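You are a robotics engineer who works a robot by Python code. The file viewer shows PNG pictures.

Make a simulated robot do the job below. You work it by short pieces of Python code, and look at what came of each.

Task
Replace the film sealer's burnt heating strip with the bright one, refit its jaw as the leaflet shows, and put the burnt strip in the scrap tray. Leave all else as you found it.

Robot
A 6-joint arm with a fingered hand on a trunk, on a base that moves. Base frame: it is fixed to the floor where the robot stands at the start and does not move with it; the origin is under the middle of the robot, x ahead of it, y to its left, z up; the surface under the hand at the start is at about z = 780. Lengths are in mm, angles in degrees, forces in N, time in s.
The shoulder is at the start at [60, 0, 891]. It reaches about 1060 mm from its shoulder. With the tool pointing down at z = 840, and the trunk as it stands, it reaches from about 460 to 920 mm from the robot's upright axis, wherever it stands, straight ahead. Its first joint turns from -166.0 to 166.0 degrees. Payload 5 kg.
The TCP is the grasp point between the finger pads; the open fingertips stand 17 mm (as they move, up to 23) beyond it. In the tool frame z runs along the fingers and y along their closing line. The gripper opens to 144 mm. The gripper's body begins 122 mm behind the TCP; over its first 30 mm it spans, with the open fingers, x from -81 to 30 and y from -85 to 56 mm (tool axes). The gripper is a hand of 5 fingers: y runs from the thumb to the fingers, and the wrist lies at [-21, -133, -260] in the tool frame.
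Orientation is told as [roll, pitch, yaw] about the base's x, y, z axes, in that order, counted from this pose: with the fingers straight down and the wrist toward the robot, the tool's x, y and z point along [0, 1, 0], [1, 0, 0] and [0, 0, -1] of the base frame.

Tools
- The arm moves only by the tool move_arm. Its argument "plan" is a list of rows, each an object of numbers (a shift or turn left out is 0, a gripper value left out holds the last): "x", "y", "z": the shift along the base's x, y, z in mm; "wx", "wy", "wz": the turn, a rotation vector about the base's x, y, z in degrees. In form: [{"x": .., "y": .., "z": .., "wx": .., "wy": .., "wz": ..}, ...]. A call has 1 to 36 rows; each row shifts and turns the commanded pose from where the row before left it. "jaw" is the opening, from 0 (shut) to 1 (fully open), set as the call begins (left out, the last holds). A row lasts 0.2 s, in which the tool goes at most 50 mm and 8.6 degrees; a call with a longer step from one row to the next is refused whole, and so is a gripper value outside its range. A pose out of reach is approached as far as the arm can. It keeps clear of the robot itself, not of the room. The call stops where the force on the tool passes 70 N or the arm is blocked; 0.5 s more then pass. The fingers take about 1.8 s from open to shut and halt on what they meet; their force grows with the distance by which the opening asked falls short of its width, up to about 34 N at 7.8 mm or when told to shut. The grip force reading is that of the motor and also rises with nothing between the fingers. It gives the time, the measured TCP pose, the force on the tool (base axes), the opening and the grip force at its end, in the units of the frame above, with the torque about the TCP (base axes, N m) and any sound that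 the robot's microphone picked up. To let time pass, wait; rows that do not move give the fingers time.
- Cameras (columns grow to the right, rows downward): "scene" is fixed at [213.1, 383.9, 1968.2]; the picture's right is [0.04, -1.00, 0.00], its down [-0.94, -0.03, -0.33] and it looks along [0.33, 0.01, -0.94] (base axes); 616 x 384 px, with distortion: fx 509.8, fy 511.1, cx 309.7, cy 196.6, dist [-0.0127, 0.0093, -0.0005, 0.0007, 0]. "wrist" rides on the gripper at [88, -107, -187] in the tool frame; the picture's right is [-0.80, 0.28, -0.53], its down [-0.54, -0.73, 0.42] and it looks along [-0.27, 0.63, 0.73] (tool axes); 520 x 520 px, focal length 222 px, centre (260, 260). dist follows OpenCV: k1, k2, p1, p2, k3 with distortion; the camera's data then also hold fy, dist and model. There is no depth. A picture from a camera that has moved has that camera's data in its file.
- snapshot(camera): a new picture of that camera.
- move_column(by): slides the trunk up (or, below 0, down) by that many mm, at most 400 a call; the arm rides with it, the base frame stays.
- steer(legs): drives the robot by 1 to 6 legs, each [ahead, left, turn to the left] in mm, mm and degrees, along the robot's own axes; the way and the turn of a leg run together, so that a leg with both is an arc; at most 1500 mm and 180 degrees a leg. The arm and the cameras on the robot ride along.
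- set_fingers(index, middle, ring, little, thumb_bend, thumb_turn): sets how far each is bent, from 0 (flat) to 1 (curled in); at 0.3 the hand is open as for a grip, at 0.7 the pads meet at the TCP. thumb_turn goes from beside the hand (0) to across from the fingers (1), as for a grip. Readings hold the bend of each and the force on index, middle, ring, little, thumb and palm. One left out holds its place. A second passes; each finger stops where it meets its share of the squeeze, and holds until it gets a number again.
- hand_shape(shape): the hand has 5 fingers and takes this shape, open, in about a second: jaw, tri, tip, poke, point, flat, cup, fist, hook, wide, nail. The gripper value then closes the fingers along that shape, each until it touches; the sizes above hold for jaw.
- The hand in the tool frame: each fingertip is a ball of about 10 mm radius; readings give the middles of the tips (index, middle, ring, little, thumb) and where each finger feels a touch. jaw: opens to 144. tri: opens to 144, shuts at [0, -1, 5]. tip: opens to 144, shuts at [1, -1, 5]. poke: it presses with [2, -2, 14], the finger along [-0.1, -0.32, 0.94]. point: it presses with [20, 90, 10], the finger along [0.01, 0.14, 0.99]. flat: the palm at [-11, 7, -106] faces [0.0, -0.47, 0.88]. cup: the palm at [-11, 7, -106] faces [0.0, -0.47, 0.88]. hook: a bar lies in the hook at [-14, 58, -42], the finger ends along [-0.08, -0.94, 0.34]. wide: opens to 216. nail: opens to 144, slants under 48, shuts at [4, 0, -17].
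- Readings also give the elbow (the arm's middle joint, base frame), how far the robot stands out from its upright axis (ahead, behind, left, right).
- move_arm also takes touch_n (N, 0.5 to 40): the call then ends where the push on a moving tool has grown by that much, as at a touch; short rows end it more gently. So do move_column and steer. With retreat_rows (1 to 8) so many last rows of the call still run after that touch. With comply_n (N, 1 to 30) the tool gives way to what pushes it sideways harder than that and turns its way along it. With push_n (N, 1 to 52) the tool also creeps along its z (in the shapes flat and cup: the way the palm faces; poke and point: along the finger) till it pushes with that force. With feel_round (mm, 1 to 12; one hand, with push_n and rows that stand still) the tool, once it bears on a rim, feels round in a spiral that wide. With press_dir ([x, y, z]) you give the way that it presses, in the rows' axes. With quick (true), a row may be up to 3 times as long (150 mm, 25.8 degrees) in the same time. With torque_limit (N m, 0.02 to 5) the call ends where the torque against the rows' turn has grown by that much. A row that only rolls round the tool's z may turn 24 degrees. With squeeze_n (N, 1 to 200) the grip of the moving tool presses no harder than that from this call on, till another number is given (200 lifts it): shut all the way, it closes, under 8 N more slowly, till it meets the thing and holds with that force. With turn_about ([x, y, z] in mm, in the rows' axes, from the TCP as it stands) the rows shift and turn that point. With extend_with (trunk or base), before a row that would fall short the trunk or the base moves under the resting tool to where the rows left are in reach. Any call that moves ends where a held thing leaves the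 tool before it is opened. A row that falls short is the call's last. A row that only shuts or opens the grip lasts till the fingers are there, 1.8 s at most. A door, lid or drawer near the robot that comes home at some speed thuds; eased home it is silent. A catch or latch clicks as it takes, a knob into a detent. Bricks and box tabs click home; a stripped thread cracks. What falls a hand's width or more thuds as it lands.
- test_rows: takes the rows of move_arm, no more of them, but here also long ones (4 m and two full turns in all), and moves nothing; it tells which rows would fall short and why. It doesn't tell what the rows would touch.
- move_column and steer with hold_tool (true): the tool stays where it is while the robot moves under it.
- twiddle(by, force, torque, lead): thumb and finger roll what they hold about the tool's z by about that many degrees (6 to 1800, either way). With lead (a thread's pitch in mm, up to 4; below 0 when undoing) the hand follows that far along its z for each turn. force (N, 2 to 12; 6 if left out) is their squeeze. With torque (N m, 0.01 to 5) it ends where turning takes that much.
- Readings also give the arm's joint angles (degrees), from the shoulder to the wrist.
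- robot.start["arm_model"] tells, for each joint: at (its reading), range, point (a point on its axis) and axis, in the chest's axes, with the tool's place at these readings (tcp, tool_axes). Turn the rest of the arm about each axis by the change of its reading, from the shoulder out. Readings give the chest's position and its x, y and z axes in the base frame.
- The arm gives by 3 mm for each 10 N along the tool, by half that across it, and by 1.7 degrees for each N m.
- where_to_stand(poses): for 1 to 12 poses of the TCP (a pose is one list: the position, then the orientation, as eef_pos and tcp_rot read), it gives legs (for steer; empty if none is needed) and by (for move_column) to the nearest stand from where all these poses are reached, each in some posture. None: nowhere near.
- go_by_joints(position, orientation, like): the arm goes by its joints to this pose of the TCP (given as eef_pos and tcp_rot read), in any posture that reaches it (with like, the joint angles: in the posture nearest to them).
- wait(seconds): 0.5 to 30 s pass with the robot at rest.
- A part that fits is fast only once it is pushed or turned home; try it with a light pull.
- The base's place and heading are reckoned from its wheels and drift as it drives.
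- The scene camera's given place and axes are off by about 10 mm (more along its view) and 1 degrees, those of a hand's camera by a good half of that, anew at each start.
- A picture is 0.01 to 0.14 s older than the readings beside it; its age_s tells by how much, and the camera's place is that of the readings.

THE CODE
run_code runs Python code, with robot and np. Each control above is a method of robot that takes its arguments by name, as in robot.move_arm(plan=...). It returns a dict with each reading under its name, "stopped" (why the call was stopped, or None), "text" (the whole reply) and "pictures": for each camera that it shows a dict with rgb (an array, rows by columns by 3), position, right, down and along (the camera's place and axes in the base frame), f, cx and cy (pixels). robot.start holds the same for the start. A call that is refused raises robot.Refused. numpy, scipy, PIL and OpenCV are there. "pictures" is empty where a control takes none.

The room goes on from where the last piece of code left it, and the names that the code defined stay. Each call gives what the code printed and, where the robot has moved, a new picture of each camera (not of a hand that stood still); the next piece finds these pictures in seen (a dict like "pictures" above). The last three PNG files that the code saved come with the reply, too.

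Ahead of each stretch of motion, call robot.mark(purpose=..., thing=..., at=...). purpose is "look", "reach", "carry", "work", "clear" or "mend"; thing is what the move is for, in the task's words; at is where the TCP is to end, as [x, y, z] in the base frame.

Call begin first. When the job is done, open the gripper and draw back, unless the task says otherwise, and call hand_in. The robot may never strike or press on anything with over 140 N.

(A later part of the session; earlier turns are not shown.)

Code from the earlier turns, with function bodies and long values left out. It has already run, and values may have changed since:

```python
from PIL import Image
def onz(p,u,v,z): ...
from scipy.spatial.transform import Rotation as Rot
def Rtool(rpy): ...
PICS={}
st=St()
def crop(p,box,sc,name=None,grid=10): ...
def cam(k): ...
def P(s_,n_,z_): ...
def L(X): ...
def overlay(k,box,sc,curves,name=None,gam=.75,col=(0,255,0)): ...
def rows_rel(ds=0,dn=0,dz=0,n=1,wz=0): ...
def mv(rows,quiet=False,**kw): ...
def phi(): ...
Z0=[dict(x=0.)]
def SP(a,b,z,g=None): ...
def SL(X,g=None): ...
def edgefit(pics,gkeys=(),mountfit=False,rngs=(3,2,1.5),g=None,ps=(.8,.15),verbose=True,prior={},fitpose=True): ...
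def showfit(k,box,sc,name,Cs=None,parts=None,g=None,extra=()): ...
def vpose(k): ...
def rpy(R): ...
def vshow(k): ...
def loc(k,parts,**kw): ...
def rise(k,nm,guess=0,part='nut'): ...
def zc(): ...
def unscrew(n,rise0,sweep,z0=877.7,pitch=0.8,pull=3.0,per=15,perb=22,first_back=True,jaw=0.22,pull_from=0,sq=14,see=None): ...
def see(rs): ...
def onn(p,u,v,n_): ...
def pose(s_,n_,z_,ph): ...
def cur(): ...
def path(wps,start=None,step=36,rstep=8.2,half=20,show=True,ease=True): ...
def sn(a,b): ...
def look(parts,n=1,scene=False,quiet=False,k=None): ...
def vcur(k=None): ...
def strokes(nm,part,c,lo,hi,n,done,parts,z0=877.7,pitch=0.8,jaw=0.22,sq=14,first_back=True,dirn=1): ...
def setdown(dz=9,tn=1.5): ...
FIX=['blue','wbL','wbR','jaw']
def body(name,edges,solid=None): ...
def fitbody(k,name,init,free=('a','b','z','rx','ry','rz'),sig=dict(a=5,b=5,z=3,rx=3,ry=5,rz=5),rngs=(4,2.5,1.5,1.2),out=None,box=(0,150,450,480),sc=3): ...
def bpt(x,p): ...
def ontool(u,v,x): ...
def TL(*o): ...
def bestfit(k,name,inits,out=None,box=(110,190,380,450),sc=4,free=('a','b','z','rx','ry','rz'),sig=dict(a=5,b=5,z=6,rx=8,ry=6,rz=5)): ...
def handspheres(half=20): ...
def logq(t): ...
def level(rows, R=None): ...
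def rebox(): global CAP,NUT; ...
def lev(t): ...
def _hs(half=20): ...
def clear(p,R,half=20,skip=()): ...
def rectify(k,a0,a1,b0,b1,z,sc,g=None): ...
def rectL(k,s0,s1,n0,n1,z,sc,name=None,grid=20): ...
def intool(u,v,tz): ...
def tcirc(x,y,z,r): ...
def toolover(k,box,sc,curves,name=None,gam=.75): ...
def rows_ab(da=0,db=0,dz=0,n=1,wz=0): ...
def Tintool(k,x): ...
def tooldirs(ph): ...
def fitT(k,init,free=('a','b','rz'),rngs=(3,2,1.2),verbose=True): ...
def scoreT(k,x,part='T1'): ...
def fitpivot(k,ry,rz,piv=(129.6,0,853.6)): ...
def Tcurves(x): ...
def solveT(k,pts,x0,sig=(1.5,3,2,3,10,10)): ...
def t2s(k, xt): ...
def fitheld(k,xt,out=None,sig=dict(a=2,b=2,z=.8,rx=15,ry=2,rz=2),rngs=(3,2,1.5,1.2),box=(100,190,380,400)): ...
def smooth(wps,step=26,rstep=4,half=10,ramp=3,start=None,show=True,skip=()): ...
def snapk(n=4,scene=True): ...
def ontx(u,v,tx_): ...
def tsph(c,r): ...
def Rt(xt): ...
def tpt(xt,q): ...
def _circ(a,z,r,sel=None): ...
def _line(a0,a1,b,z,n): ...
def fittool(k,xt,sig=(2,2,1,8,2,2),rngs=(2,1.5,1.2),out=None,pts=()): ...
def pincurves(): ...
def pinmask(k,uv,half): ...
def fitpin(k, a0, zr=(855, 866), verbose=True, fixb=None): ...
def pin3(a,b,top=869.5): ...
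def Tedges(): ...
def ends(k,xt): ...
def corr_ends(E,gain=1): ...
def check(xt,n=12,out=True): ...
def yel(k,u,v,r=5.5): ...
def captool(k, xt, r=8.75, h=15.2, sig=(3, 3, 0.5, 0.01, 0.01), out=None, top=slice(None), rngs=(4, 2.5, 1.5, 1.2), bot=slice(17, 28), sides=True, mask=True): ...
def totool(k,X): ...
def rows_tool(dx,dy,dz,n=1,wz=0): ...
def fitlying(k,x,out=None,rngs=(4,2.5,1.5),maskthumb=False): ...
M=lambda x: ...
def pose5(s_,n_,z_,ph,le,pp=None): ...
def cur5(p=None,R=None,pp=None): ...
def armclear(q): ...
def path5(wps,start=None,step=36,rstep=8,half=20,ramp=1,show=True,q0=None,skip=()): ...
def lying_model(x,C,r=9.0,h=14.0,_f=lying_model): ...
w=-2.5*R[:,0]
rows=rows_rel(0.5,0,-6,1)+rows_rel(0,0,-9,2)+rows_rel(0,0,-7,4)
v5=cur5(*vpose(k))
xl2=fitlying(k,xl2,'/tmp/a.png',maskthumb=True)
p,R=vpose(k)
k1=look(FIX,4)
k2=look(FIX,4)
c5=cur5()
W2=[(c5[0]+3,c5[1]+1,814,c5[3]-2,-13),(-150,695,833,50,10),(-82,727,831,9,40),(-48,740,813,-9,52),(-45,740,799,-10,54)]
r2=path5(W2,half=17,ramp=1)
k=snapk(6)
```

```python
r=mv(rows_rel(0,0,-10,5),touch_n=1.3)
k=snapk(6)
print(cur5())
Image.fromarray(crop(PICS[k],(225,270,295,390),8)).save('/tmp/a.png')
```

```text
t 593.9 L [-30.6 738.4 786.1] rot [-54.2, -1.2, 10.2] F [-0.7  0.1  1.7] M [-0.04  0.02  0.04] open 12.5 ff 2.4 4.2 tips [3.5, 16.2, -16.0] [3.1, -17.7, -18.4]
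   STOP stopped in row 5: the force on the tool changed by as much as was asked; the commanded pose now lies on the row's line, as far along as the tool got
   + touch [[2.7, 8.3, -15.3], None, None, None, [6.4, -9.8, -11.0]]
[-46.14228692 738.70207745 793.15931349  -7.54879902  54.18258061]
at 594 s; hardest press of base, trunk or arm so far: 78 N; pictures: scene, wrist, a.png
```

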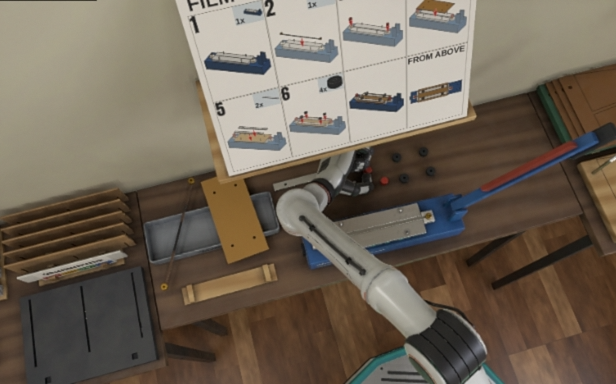

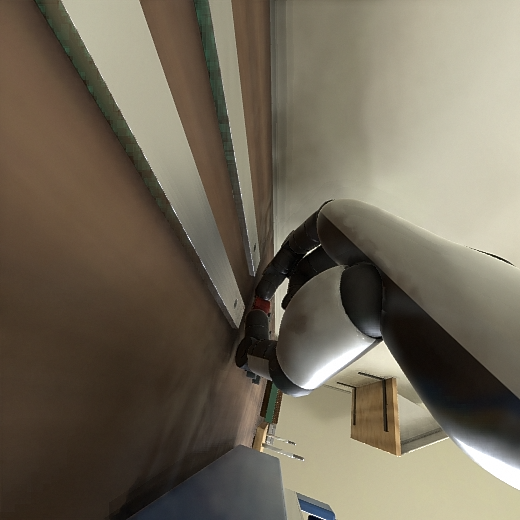

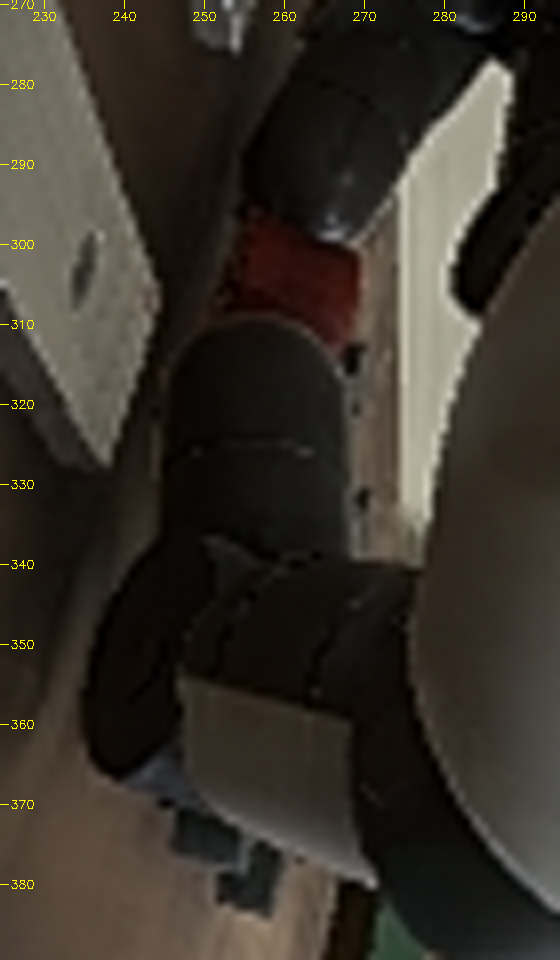

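```python
r=mv(rows_rel(0,0,0.5,1)+Z0*2,jaw=0.15)
k=snapk(6)
Image.fromarray(crop(PICS[k],(225,270,295,340),12)).save('/tmp/a.png')
```

```text
t 595.2 L [-30.5 738.1 786.2] rot [-54.2, -1.2, 10.2] F [0.1 0.3 0.6] M [-0.03 -0.02 -0.04] open 20.9 ff 0.0 0.9 tips [3.6, 19.6, -16.6] [3.3, -23.2, -17.3]
   + touch [None, None, None, None, [11.2, -16.1, -7.2]]
at 595 s; hardest press of base, trunk or arm so far: 78 N; pictures: scene, wrist, a.png
```

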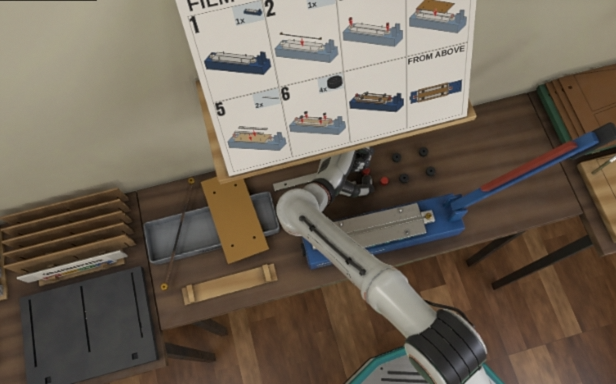

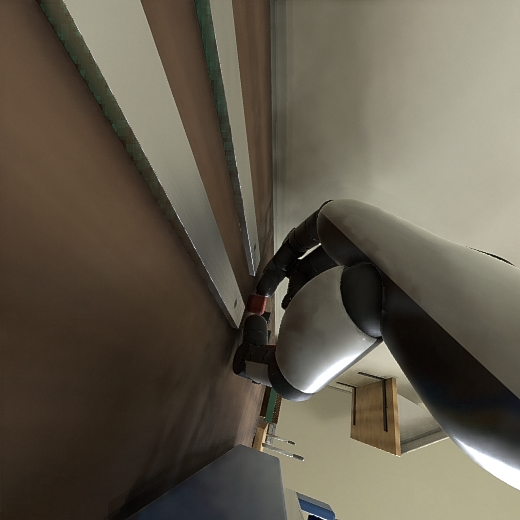

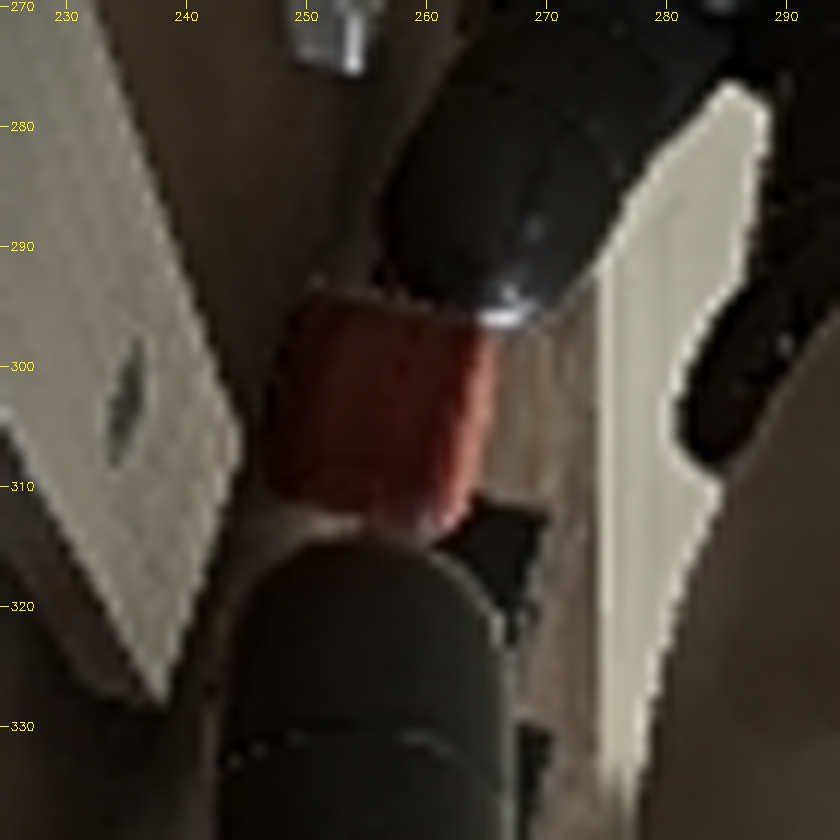

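```python
X=L(onz(cam(k),255.3,303.0,787));print(X)
c5=cur5()
robot.mark(purpose='mend',thing='left red cap',at=P(-44,741,774).round(1).tolist())
rows=path5([(c5[0]-1,c5[1],800,c5[3],45),(c5[0]-2,c5[1],801,c5[3]+2,20),(c5[0]-2.5,c5[1]+0.5,800,c5[3]+3,0)],half=24,ramp=1)
r=mv(rows+Z0,jaw=0.2)
k=look(FIX,8)
v5=cur5(*vpose(k));print(v5.round(2))
def captool(k,xt,r=9.0,h=14.0,_f=captool,**kw): return _f(k,xt,r,h,**kw)
p,R=vpose(k);tilt=Rot.from_matrix(Rot.align_vectors([R.T@[0,0,-1.]],[[0,0,1.]])[0].as_matrix()).as_euler('xyz',degrees=True)[:2];print(tilt)
ct,cb=captool(k,np.r_[totool(k,P(-48.5,739.5,794)),tilt],out='/tmp/a.png');print(L(p+R@ct))
```

```text
[-45.4498882  743.52057653 787.        ]
8 rows; clearance {'wall': 28, 'base': 8, 'jaw': 17, 'trayN': 23, 'trayR': 23, 'table': 2, 'pcapR': 21, 'bars': 12}
[[-42.  40.   0.  81. -93.  79.  25.   0.]
 [-39.  35.   0.  84. -83.  70.  29.   0.]
 [-36.  30.   0.  88. -72.  58.  32.   0.]
 [-32.  26.   0.  91. -59.  47.  31.   0.]
 [-27.  24.   0.  94. -42.  37.  25.   0.]
 [-23.  22.   0.  96. -21.  30.  12.   0.]]
t 597.2 L [-43.9 741.6 783.4] rot [-0.1, -0.4, 12.2] F [-0.9  0.4 -1.1] M [0.02 0.   0.  ] open 29.6 ff 0.0 0.0 tips [3.6, 25.3, -16.0] [2.9, -27.2, -18.1]
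235 vision [ 34.18 164.27 781.91] [-0.02 -0.34 -3.67] read [ 35.8 164.3 783.4] [-0.1 -0.4 -3.6]
[-4.8990e+01  7.4033e+02  7.9860e+02 -5.6600e+00  2.0000e-02]
[0.33656996 0.02123091]
top [  1.14  -0.32 -12.21   0.34   0.02] bottom [ 1.15 -0.4   1.79] sd [0.26 0.32 0.48 0.01 0.01] n 56
Traceback (most recent call last):
  File "code160", line 11, in <module>
    ct,cb=captool(k,np.r_[totool(k,P(-48.5,739.5,794)),tilt],out='/tmp/a.png');print(L(p+R@ct))
                                                                                         ~^~~
ValueError: matmul: Input operand 1 has a mismatch in its core dimension 0, with gufunc signature (n?,k),(k,m?)->(n?,m?) (size 5 is different from 3)
at 597 s; hardest press of base, trunk or arm so far: 78 N; pictures: scene, wrist, a.png
```

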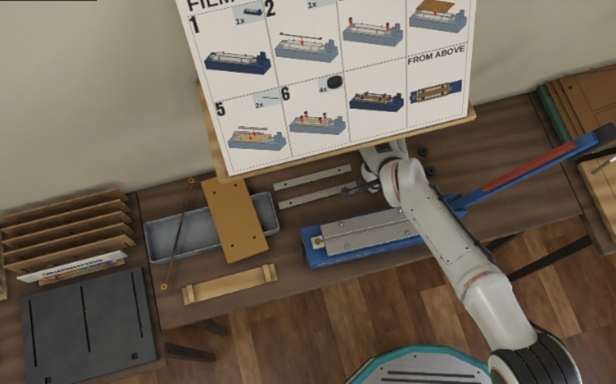

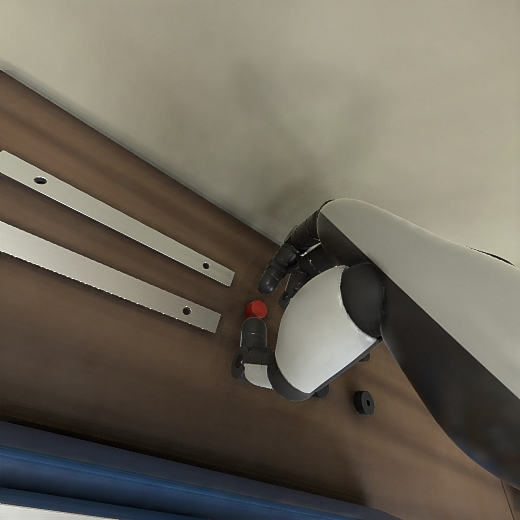

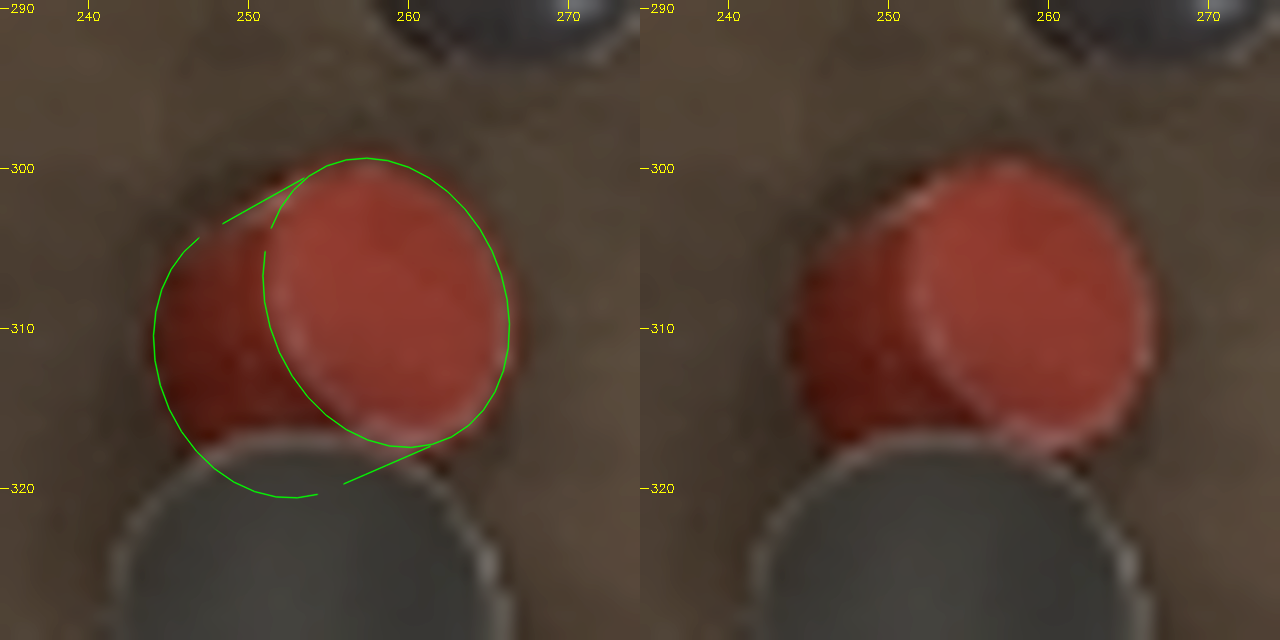

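```python
def tiltrows(rows,ang):
    R=Rtool(st.r['tcp_rot']);w=-ang*R[:,0];rows=[dict(q) for q in rows];rows[0]['wx']=float(w[0]);rows[0]['wy']=float(w[1]);return rows
def captilt(k):
    p,R=vpose(k);return Rot.align_vectors([R.T@[0,0,-1.]],[[0,0,1.]])[0].as_euler('xyz',degrees=True)[:2]
r=mv(tiltrows(rows_tool(ct[0]-3.3,ct[1]+1.0+0.7,-3,1)+rows_rel(0,0,-7,4),2.3),touch_n=1.5)
k=look(FIX,8)
p,R=vpose(k)
ct,cb=captool(k,np.r_[3.3,-1,totool(k,P(-46.7,740.4,794))[2],captilt(k)],out='/tmp/a.png')
print('tips',[L(p+R@np.array(st.r['fingertips'][i])).round(1) for i in(0,4)],L(p+R@ct[:3]).round(1))
```

```text
t 598.8 L [-42.4 741.6 774.9] rot [-0.1, -2.8, 12.3] F [ 0.1 -0.7  0.3] M [-0.01  0.03  0.  ] open 29.7 ff 0.0 0.3 tips [3.6, 25.3, -16.0] [2.9, -27.2, -18.1]
   STOP stopped in row 5: the force on the tool changed by as much as was asked; the commanded pose now lies on the row's line, as far along as the tool got
236 vision [ 37.74 165.5  774.95] [-0.1  -2.85 -3.5 ] read [ 37.4 164.3 774.9] [-0.1 -2.8 -3.5]
top [  2.28   0.47 -19.2    2.85   0.1 ] bottom [ 2.3  -0.22 -5.22] sd [0.27 0.31 0.48 0.01 0.01] n 63
tips [array([-43.3, 767.4, 792.2]), array([-47.4, 715.1, 791.7])] [-44.3 742.5 794.2]
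at 599 s; hardest press of base, trunk or arm so far: 78 N; pictures: scene, wrist, a.png
```

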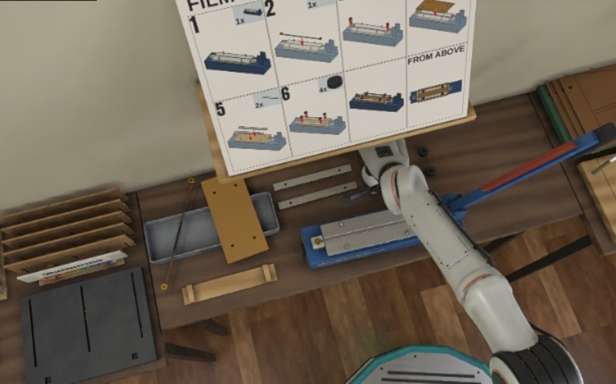

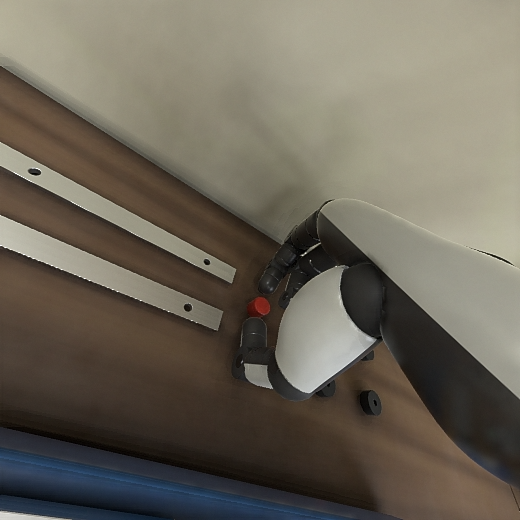

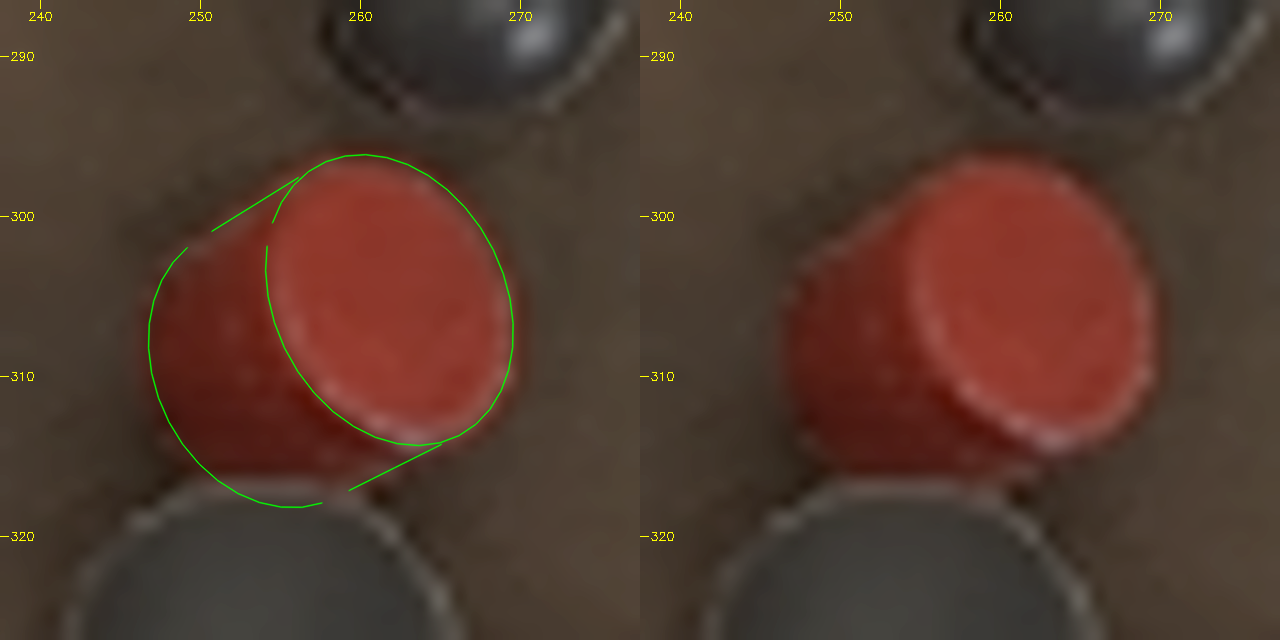

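```python
r=mv(rows_tool(-0.9,1.2,0,1)+Z0+rows_rel(0,0,-1.0,2)+Z0*6,jaw=0,squeeze_n=3.5)
k1=look(FIX,6)
ct1,cb1=captool(k1,np.r_[3.3,-1,ct[2]-.8,captilt(k1)],sig=(3,3,.4,3,3))
r=mv(rows_rel(0,0,4,2))
k2=look(FIX,6)
ct2,cb2=captool(k2,ct1,sig=(3,3,.4,3,3),out='/tmp/b.png')
Image.fromarray(np.hstack([crop(PICS[q],(235,280,285,335),14) for q in(k1,k2)])).save('/tmp/a.png')
```

```text
t 600.9 L [-41.7 742.9 773.7] rot [-0.1, -2.8, 12.3] F [-0.3  0.1  1.7] M [-0.02 -0.    0.01] open 14.4 ff 3.6 3.9 tips [4.6, 14.7, -16.7] [3.2, -19.5, -17.8]
   + touch [[5.1, 7.8, -13.9], None, None, None, [3.0, -13.0, -15.7]]
237 vision [ 35.88 168.01 774.35] [ 0.02 -2.92 -3.48] read [ 38.  165.7 773.7] [-0.1 -2.8 -3.5]
top [  2.83  -0.09 -20.06   4.33   1.14] bottom [ 3.11 -1.15 -6.11] sd [0.24 0.3  0.39 1.64 1.27] n 46
t 601.6 L [-41.9 743.3 777.9] rot [-0.1, -2.9, 12.2] F [-1.   0.4 -0.1] M [-0.01  0.01 -0.02] open 13.7 ff 2.5 2.5 tips [4.6, 14.7, -16.7] [3.2, -19.5, -17.8]
   + touch [[3.6, 7.0, -15.9], None, None, None, [3.8, -11.9, -16.1]]
238 vision [ 36.6  166.49 777.34] [-0.1  -2.84 -3.53] read [ 37.8 166.1 777.9] [-0.1 -2.9 -3.6]
top [  2.84  -0.38 -20.07   4.86   1.03] bottom [ 3.09 -1.57 -6.13] sd [0.24 0.3  0.39 1.69 1.3 ] n 44
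at 602 s; hardest press of base, trunk or arm so far: 78 N; pictures: scene, wrist, b.png, a.png
```

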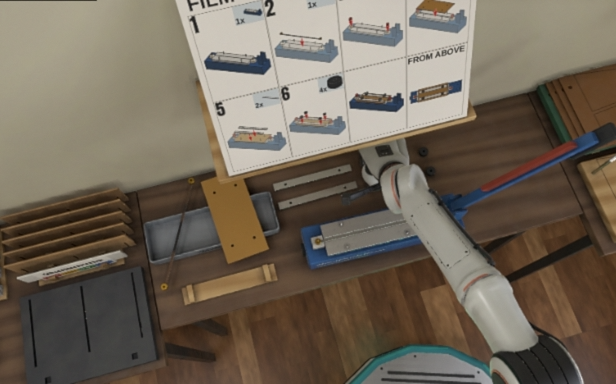

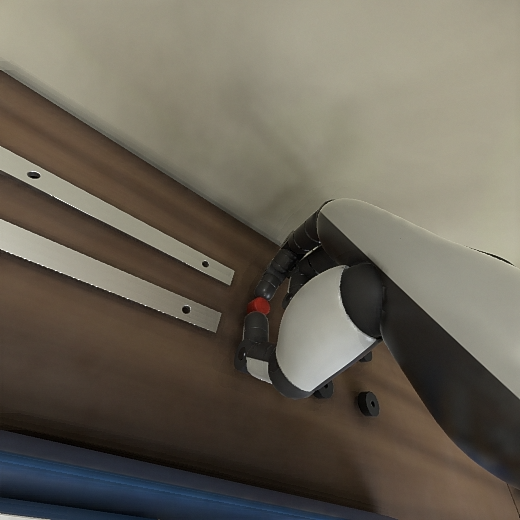

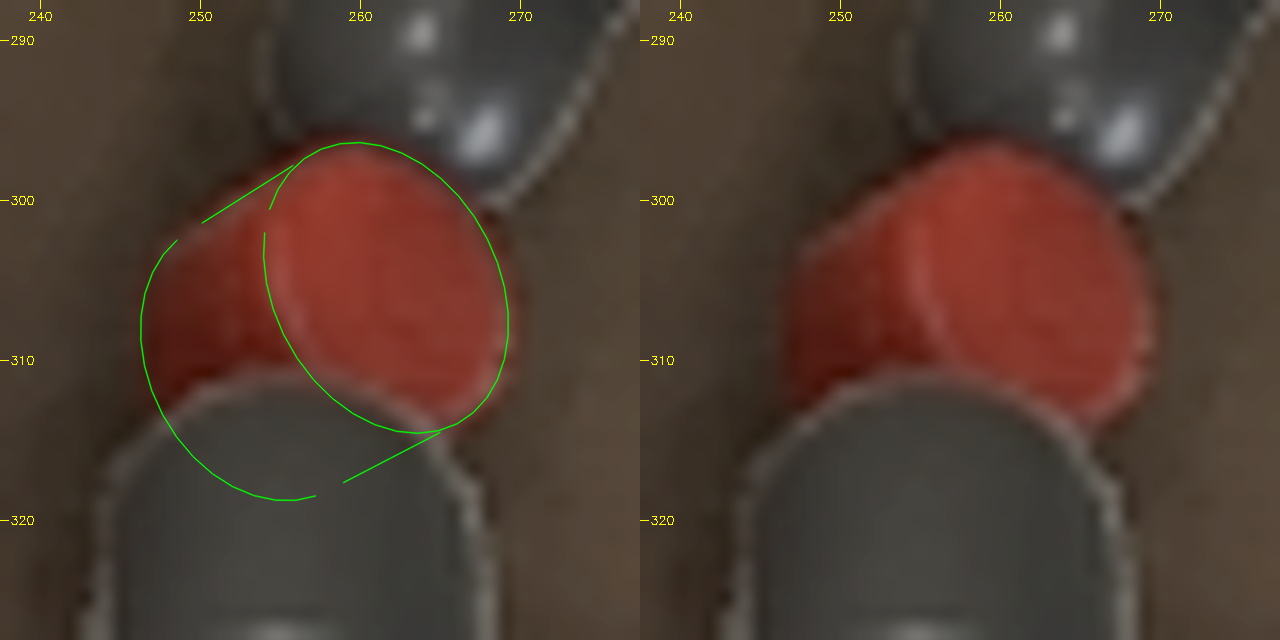

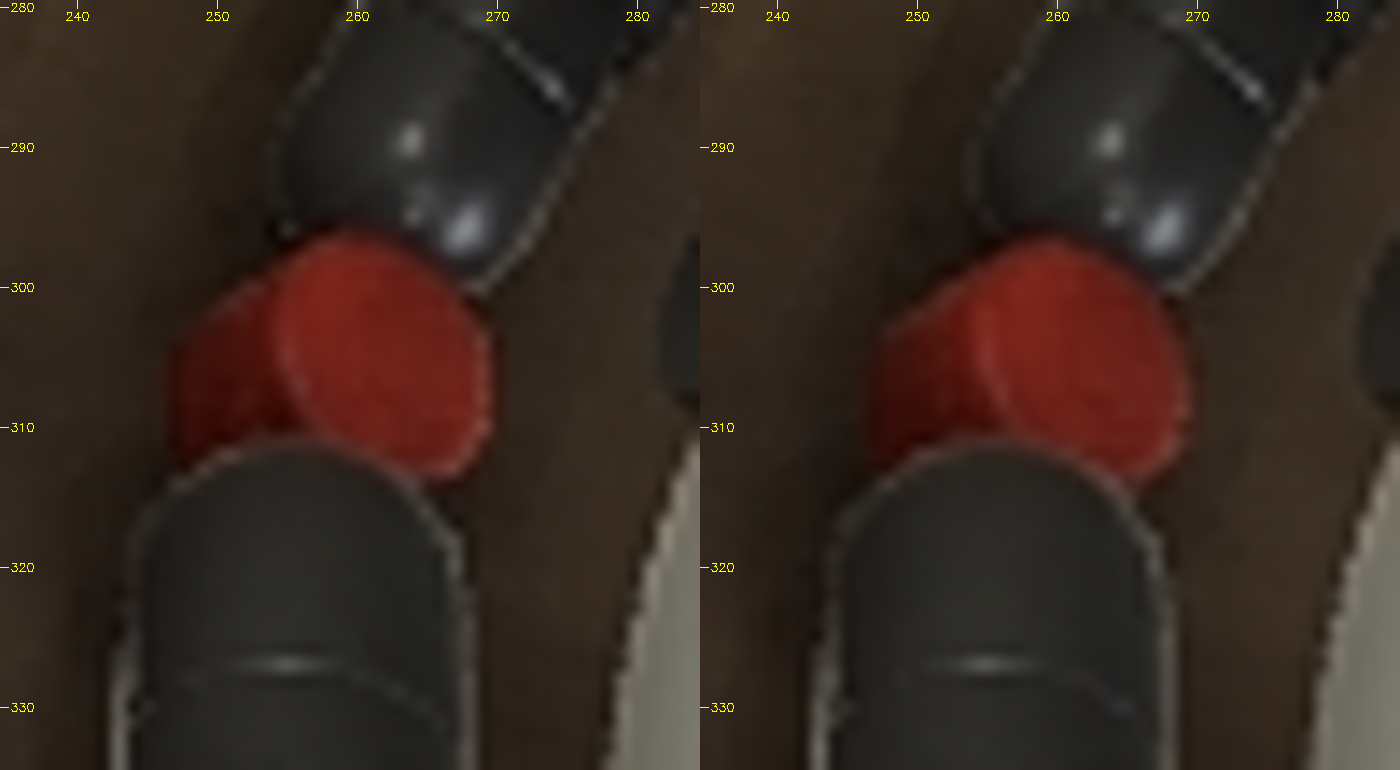

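```python
tg=sn(-127.7,2.0)
robot.mark(purpose='carry',thing='left red cap',at=P(*tg,857).round(1).tolist())
c=cur()
rows=smooth([(-48,736,812,c[3]),(-100,685,868,-4),(-188,606,884,-2.5),(*tg,877,-2),(*tg,869,-2)],step=36,half=17,ramp=1)
r=mv(rows+Z0)
k=look(FIX,10,True)
ct3,cb3=captool(k,ct2,sig=(3,3,.4,3,3),out='/tmp/b.png')
p,R=vpose(k);print('cap bottom',SL(p+R@cb3).round(2),'top',SL(p+R@ct3[:3]).round(2))
t=np.linspace(0,2*np.pi,40)
eyc=lambda a:[SP(a+7*np.cos(t),0.1+7*np.sin(t),np.full(40,z)) for z in(853.1,861.1)]
Image.fromarray(np.hstack([overlay(k,(220,285,280,345),11,pin3(-130.8,0.1)+eyc(-130.8)),overlay(k,(220,285,280,345),11,[])])).save('/tmp/a.png')
```

```text
10 rows; clearance {'shelf': 38, 'wall': 36, 'base': 34, 'jaw': 20, 'studs': 21, 'table': 4, 'pinL': 8, 'pFL': 36, 'pcapR': 21, 'bars': 24}
t 604.1 L [-213.6  583.5  868.3] rot [-0.2, -2.7, 15.7] F [0.5 0.2 0.6] M [-0.01  0.01  0.02] open 13.7 ff 2.6 2.7 tips [4.6, 14.7, -16.7] [3.2, -19.5, -17.8]
   + touch [[4.0, 6.7, -15.6], None, None, None, [3.7, -10.8, -17.4]]
239 vision [-129.83    2.1   867.78] [-0.23 -2.89  0.09] read [-129.     1.2  868.3] [-0.2 -2.7 -0.1]
top [  3.04  -0.09 -19.99   6.24   2.17] bottom [ 3.57 -1.62 -6.08] sd [0.26 0.33 0.39 1.61 1.35] n 46
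cap bottom [-1.3342e+02  1.7000e-01  8.7375e+02] top [-132.95    0.99  887.72]
at 604 s; hardest press of base, trunk or arm so far: 78 N; pictures: scene, wrist, b.png, a.png
```

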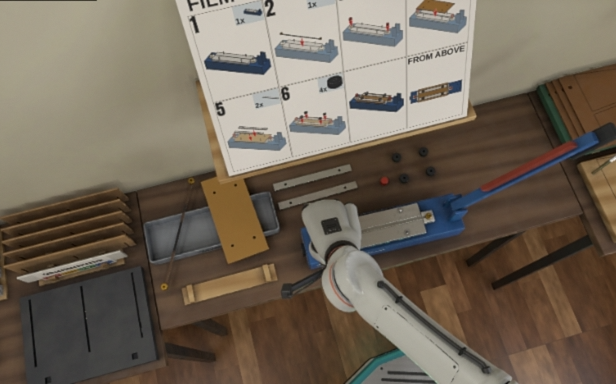

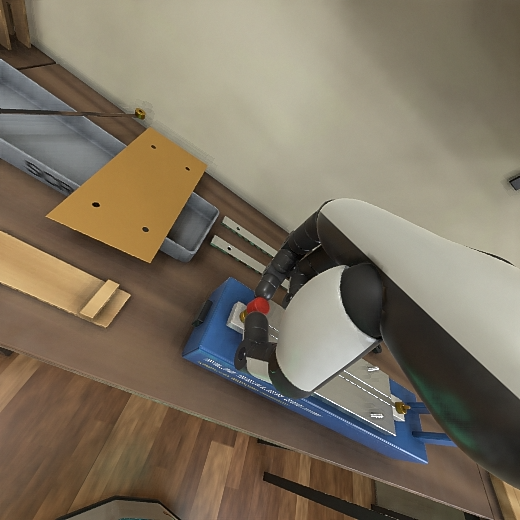

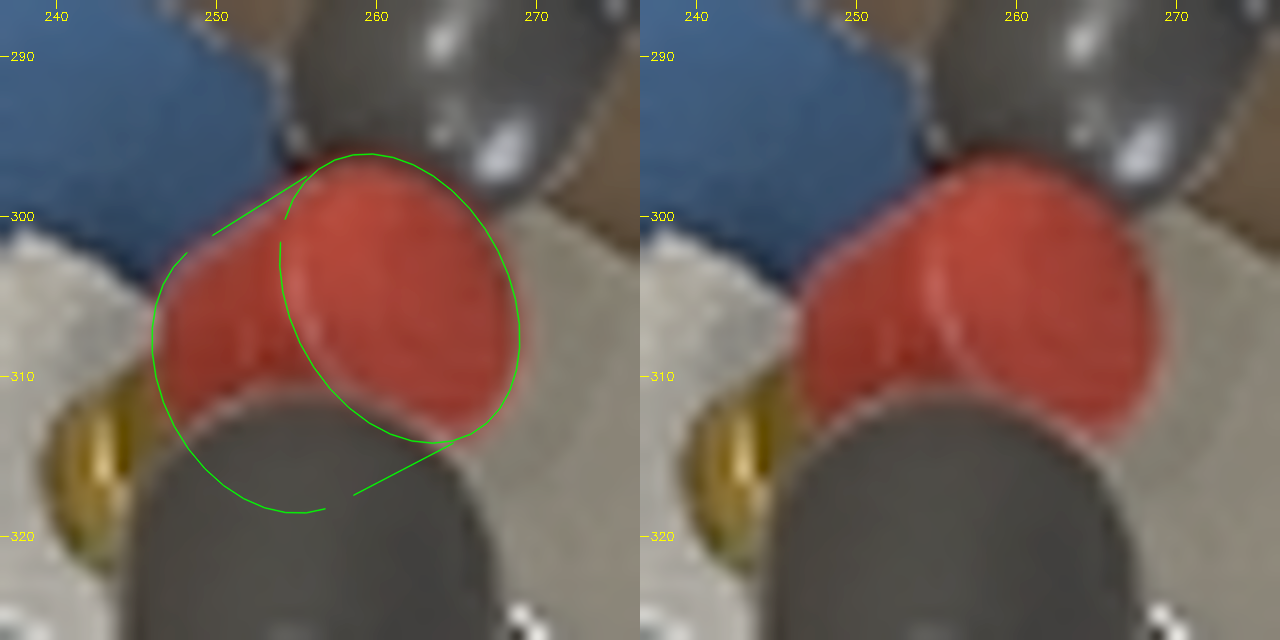

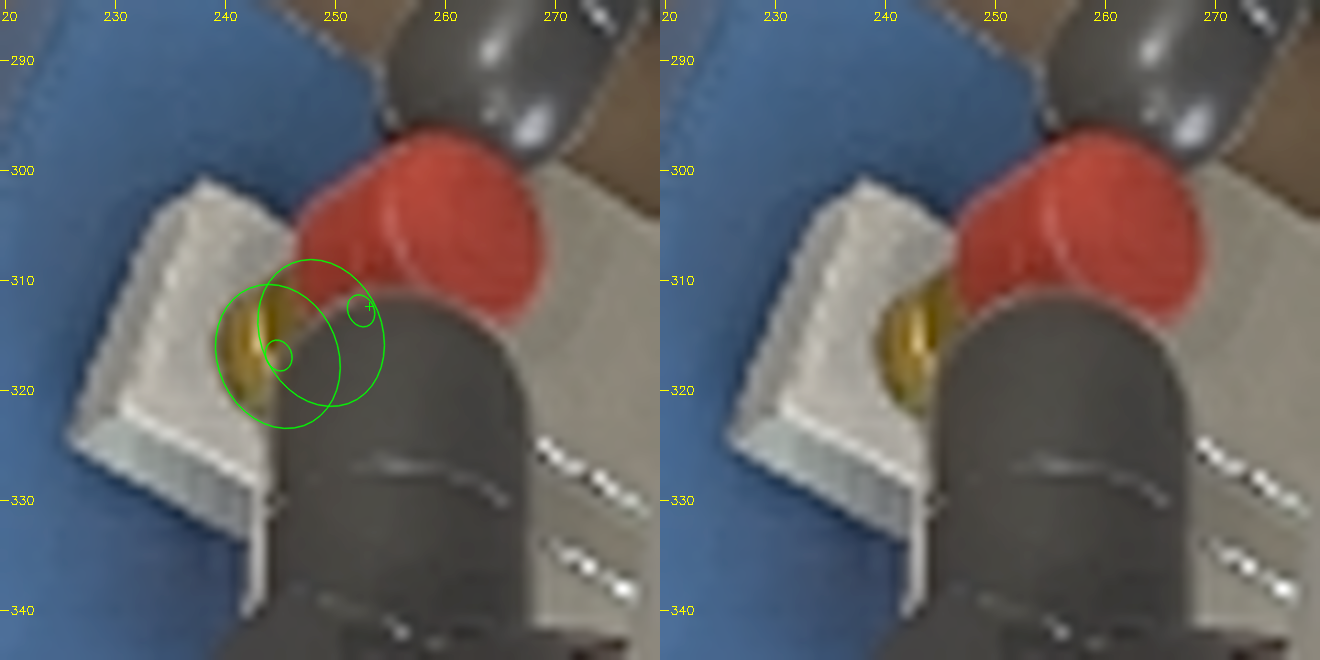

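```python
robot.mark(purpose='work',thing='left red cap',at=P(*sn(-127.4,2),856).round(1).tolist())
r=mv(rows_ab(2.5,0,-2,2)+Z0)
k=look(FIX,8)
p,R=vpose(k);cbs=SL(p+R@cb3);print('cap bottom',cbs.round(2))
e=np.array([-130.8,0.1])-cbs[:2];e=np.where(np.abs(e)>.5,e,0)
r=mv(rows_ab(e[0],e[1],-1,1)+rows_ab(0,0,-9.5,6),touch_n=1.8)
k=look(FIX,8)
ct4,cb4=captool(k,ct3,sig=(3,3,1.5,5,5),out='/tmp/b.png')
p,R=vpose(k);print('cap bottom',SL(p+R@cb4).round(2),'top',SL(p+R@ct4[:3]).round(2))
```

```text
t 605.0 L [-209.6  584.   865.7] rot [0.0, -2.7, 15.7] F [-0.6 -0.  -0.5] M [ 0.   -0.03 -0.02] open 13.7 ff 2.7 2.7 tips [4.6, 14.7, -16.7] [3.2, -19.5, -17.8]
   + touch [[4.5, 6.5, -16.1], None, None, None, [3.2, -11.2, -17.5]]
240 vision [-126.6     2.99  865.89] [-0.14 -2.77  0.08] read [-125.     1.7  865.7] [ 0.  -2.7 -0.1]
cap bottom [-130.18    1.08  871.88]
t 606.9 L [-211.6  583.3  855.7] rot [-0.1, -2.7, 15.7] F [ 0.4 -0.1 -0.5] M [-0.02  0.01  0.01] open 13.7 ff 2.7 2.7 tips [4.6, 14.7, -16.7] [3.2, -19.5, -17.8]
   + touch [[3.5, 7.7, -16.1], None, None, None, [2.9, -10.3, -17.1]]
241 vision [-127.81    2.08  856.48] [-0.12 -2.76  0.1 ] read [-127.     1.   855.7] [-0.1 -2.7 -0.1]
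top [  2.67   0.62 -18.96   8.42   0.19] bottom [ 2.72 -1.43 -5.11] sd [0.61 0.76 1.25 1.84 1.58] n 47
cap bottom [-1.3054e+02  4.0000e-01  8.6151e+02] top [-130.52    1.78  875.44]
at 607 s; hardest press of base, trunk or arm so far: 78 N; pictures: scene, wrist, b.png
```

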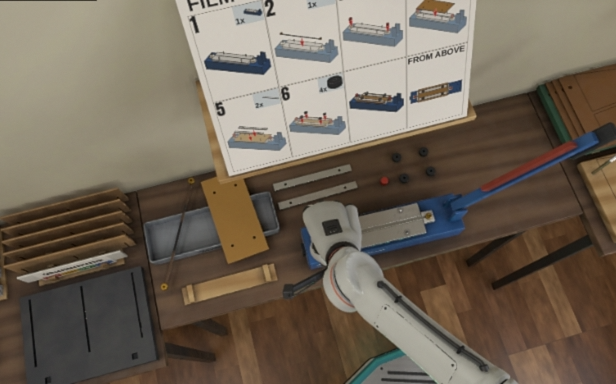

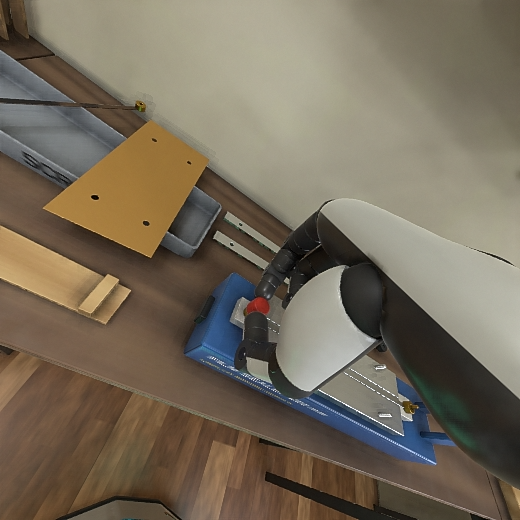

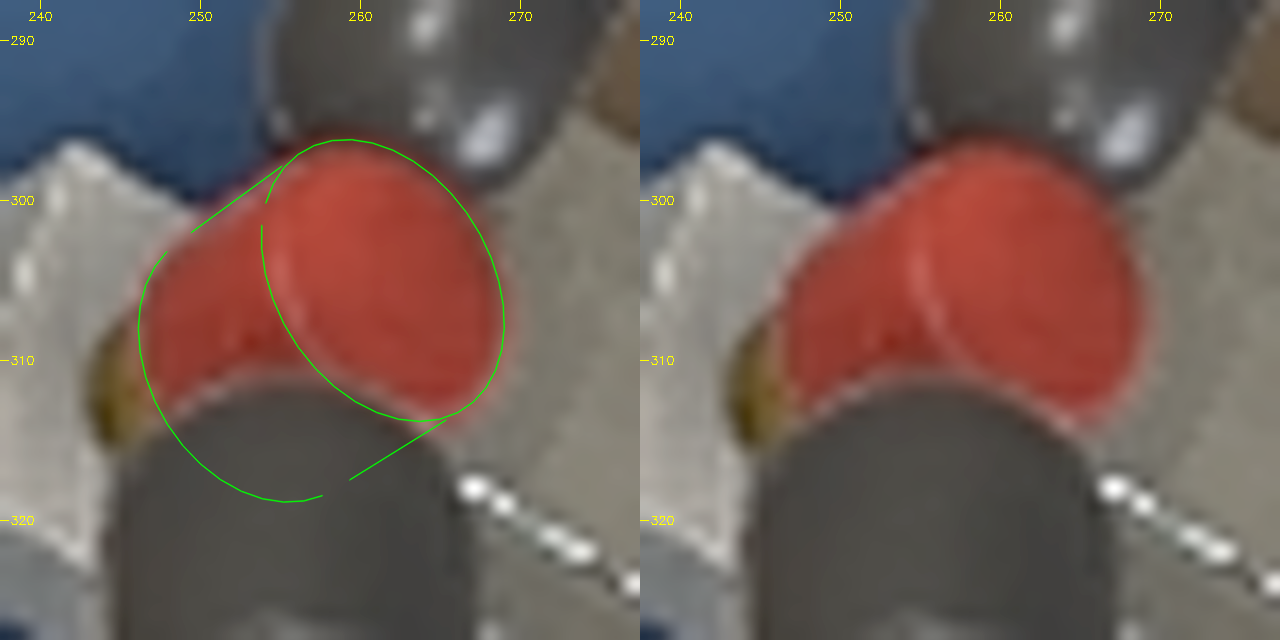

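```python
r=mv(Z0*2+rows_ab(0,0,-6,6),jaw=0,squeeze_n=10,touch_n=8)
print(r['text'])
k=look(FIX,8)
ct5,cb5=captool(k,ct4,sig=(3,3,2,5,5),out='/tmp/b.png')
p,R=vpose(k);print('cap bottom',SL(p+R@cb5).round(2),'top',SL(p+R@ct5[:3]).round(2))
```

```text
t 608.8 L [-211.   582.5  854.4] rot [-0.1, -2.9, 15.8] F [-0.6  0.3  5.1] M [ 0.01  0.01 -0.01] open 11.3 ff 11.3 10.6 tips [4.6, 14.7, -16.7] [4.6, -19.2, -18.3]
   + touch [[4.0, 7.7, -16.4], None, None, None, [3.9, -10.2, -18.3]]
t: 608.8
eef_pos: [492.1, 376.4, 854.4]
tcp_rot: [-0.1, -2.9, 15.8]
wrist_force: [0.1, 0.7, 5.1]
moment: [0.01, -0.01, -0.01]
opening: 11.3
finger_force: 10.2
shape: nail
bend: [0.74, 1.0, 1.0, 1.0, 0.51, 1.0]
finger forces: [11.3, 0.0, 0.1, 0.0, 10.6, 0.1]
fingertips: [[4.6, 14.7, -16.7], [-12.2, -3.1, -83.7], [-36.2, -5.7, -93.0], [-54.1, -8.1, -99.8], [4.6, -19.2, -18.3]]
touch: [[4.0, 7.7, -16.4], -, -, -, [3.9, -10.2, -18.3]]
joint angles: [-46.7, 0.7, 0.0, 114.0, -45.7, 40.4, 44.4]
elbow: [89.4, 32.1, 1242.9]
joints allow a turn about the tool's z of: [140.0, -10.0]
trunk travel left (down, up): [-300.0, 290.0]
robot x, y, heading: [3.5, 0.0, 0.1]
stands out: [562.0, 319.0, 441.0, 319.0]
chest position: [0.8, 1.4, 890.5]
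chest axes: [[1.0, -0.0011, -0.0003], [0.0011, 1.0, -0.0011], [0.0003, 0.0011, 1.0]]
hardest press of base, trunk or arm so far: 78 N
stops so far: 1
242 vision [-125.25    2.09  853.34] [-0.07 -2.88  0.08] read [-1.264e+02  2.000e-01  8.544e+02] [-0.1 -2.9  0. ]
top [  3.08   2.15 -18.56   9.5   -2.4 ] bottom [ 2.5  -0.16 -4.76] sd [0.71 0.86 1.45 1.82 1.45] n 49
cap bottom [-127.75    1.69  858.08] top [-128.35    3.3   871.97]
at 609 s; hardest press of base, trunk or arm so far: 78 N; pictures: scene, wrist, b.png
```

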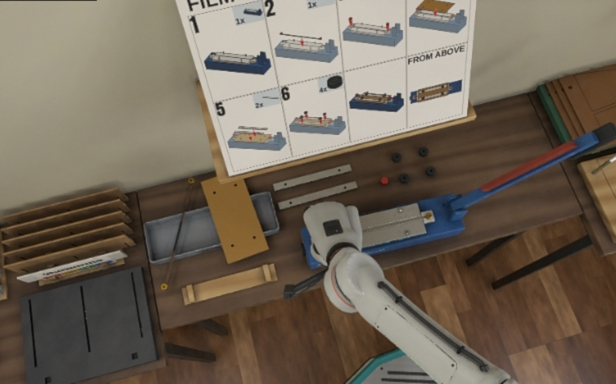

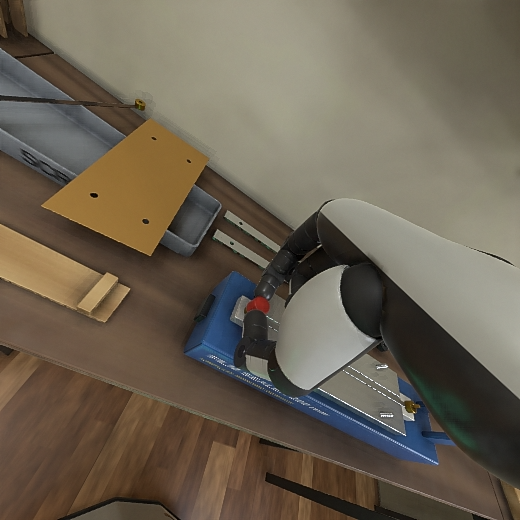

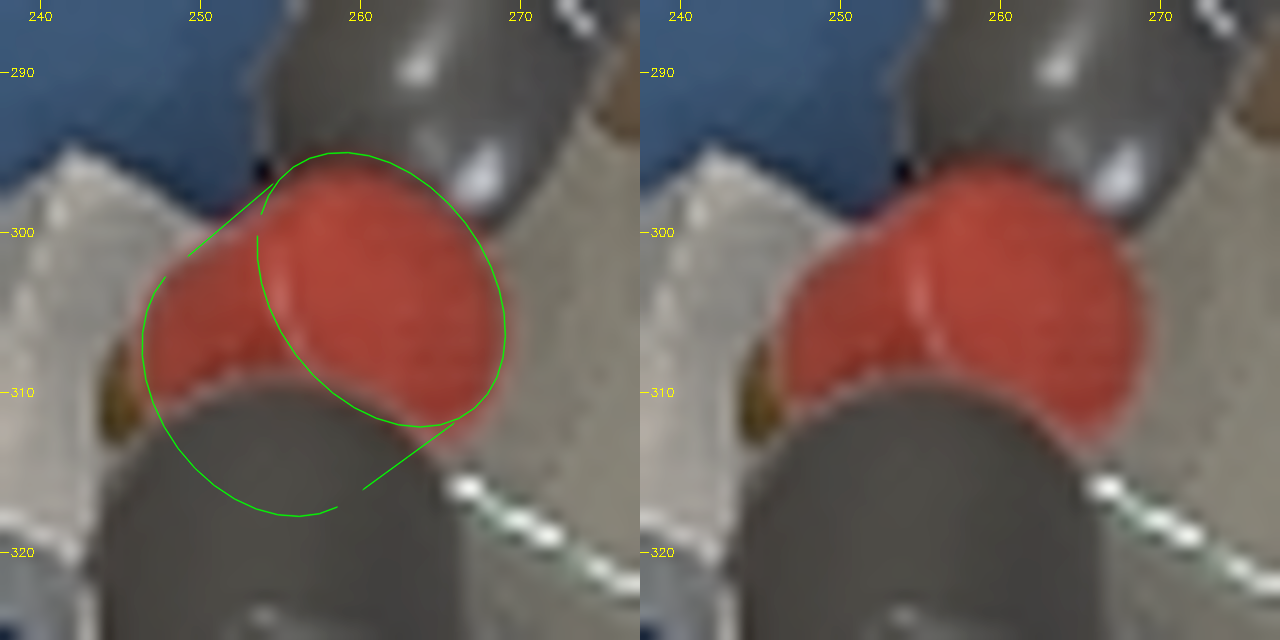

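```python
r=mv(rows_ab(0,0,-7,7),touch_n=9)
k=look(FIX,8)
Image.fromarray(np.hstack([crop(PICS[q],(225,280,285,340),11) for q in('242',k)])).save('/tmp/a.png')
```

```text
t 610.7 L [-208.6  582.5  850.5] rot [0.1, -3.1, 15.9] F [-0.6  0.3 13.4] M [-0.    0.03  0.02] open 12.7 ff 12.0 12.1 tips [4.4, 14.8, -15.6] [3.6, -18.3, -19.1]
   + touch [[4.5, 7.3, -18.3], None, None, None, [3.9, -10.6, -19.2]]
   + heard snap
243 vision [-127.09    2.18  851.63] [ 0.14 -3.07  0.15] read [-1.240e+02  3.000e-01  8.505e+02] [ 0.1 -3.1  0.1]
at 611 s; hardest press of base, trunk or arm so far: 78 N; pictures: scene, wrist, a.png
```

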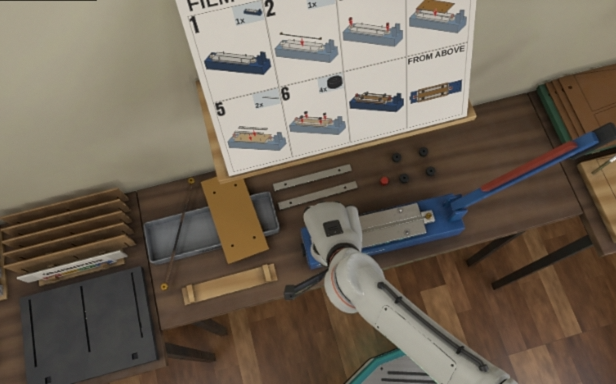

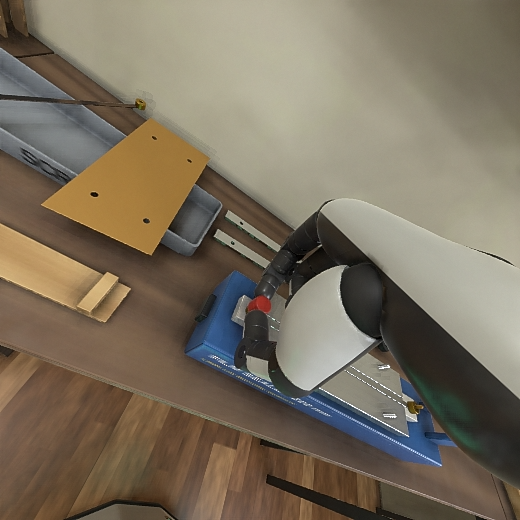

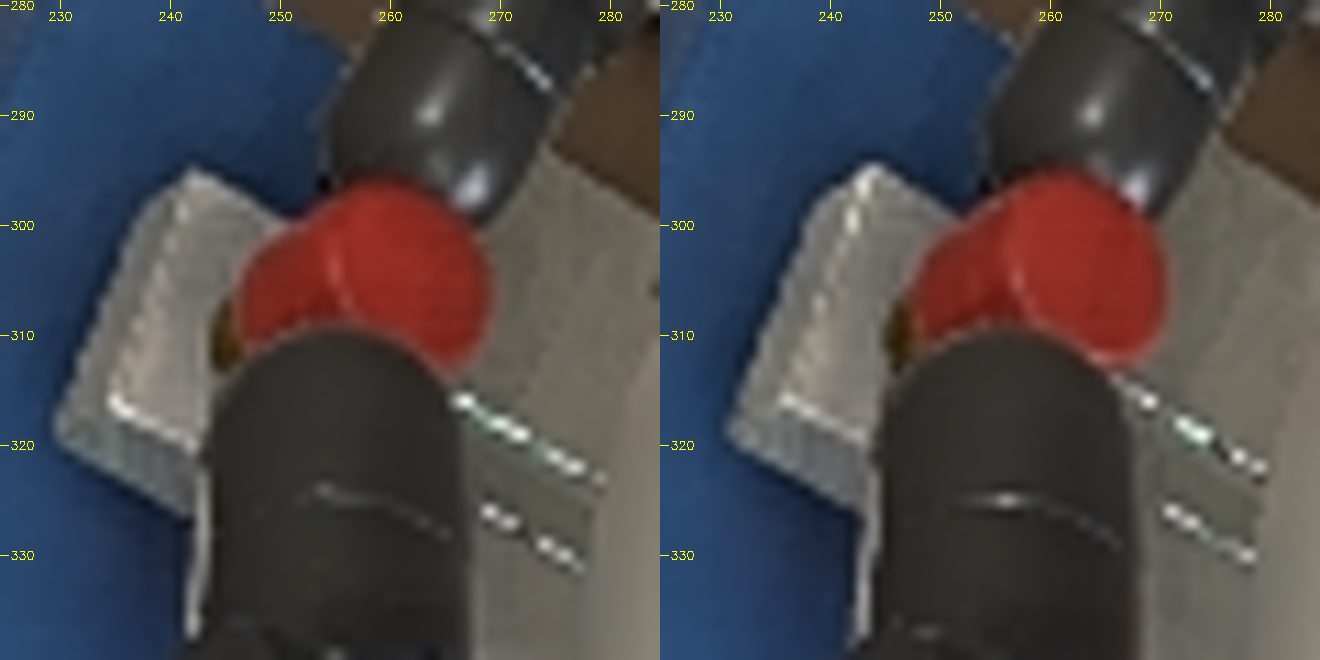

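```python
r=mv(rows_ab(0,0,8.5,3)+Z0*2)
fz=r.get('mean force',r['wrist_force'])[2]
r=mv(rows_ab(0,0,max(0.5,(fz+2.0)*0.6),2)+Z0*2)
```

```text
t 611.7 L [-210.4  583.1  852.4] rot [-0.2, -2.8, 15.8] F [-0.5 -1.   3.1] M [ 0.04 -0.02 -0.04] open 11.2 ff 9.2 10.6 tips [4.4, 14.8, -15.6] [4.0, -18.8, -17.5]
   + touch [[4.0, 7.0, -16.7], None, None, None, [4.0, -11.1, -18.0]]
t 612.6 L [-210.1  583.3  854.1] rot [-0.3, -2.7, 15.8] F [ 0.1  1.1 -0.4] M [ 0.01 -0.03 -0.03] open 10.1 ff 9.5 8.4 tips [4.0, 13.6, -14.9] [4.0, -18.8, -17.5]
   + touch [[4.2, 7.0, -15.6], None, None, None, [3.9, -9.7, -16.9]]
at 613 s; hardest press of base, trunk or arm so far: 78 N; pictures: scene, wrist
```

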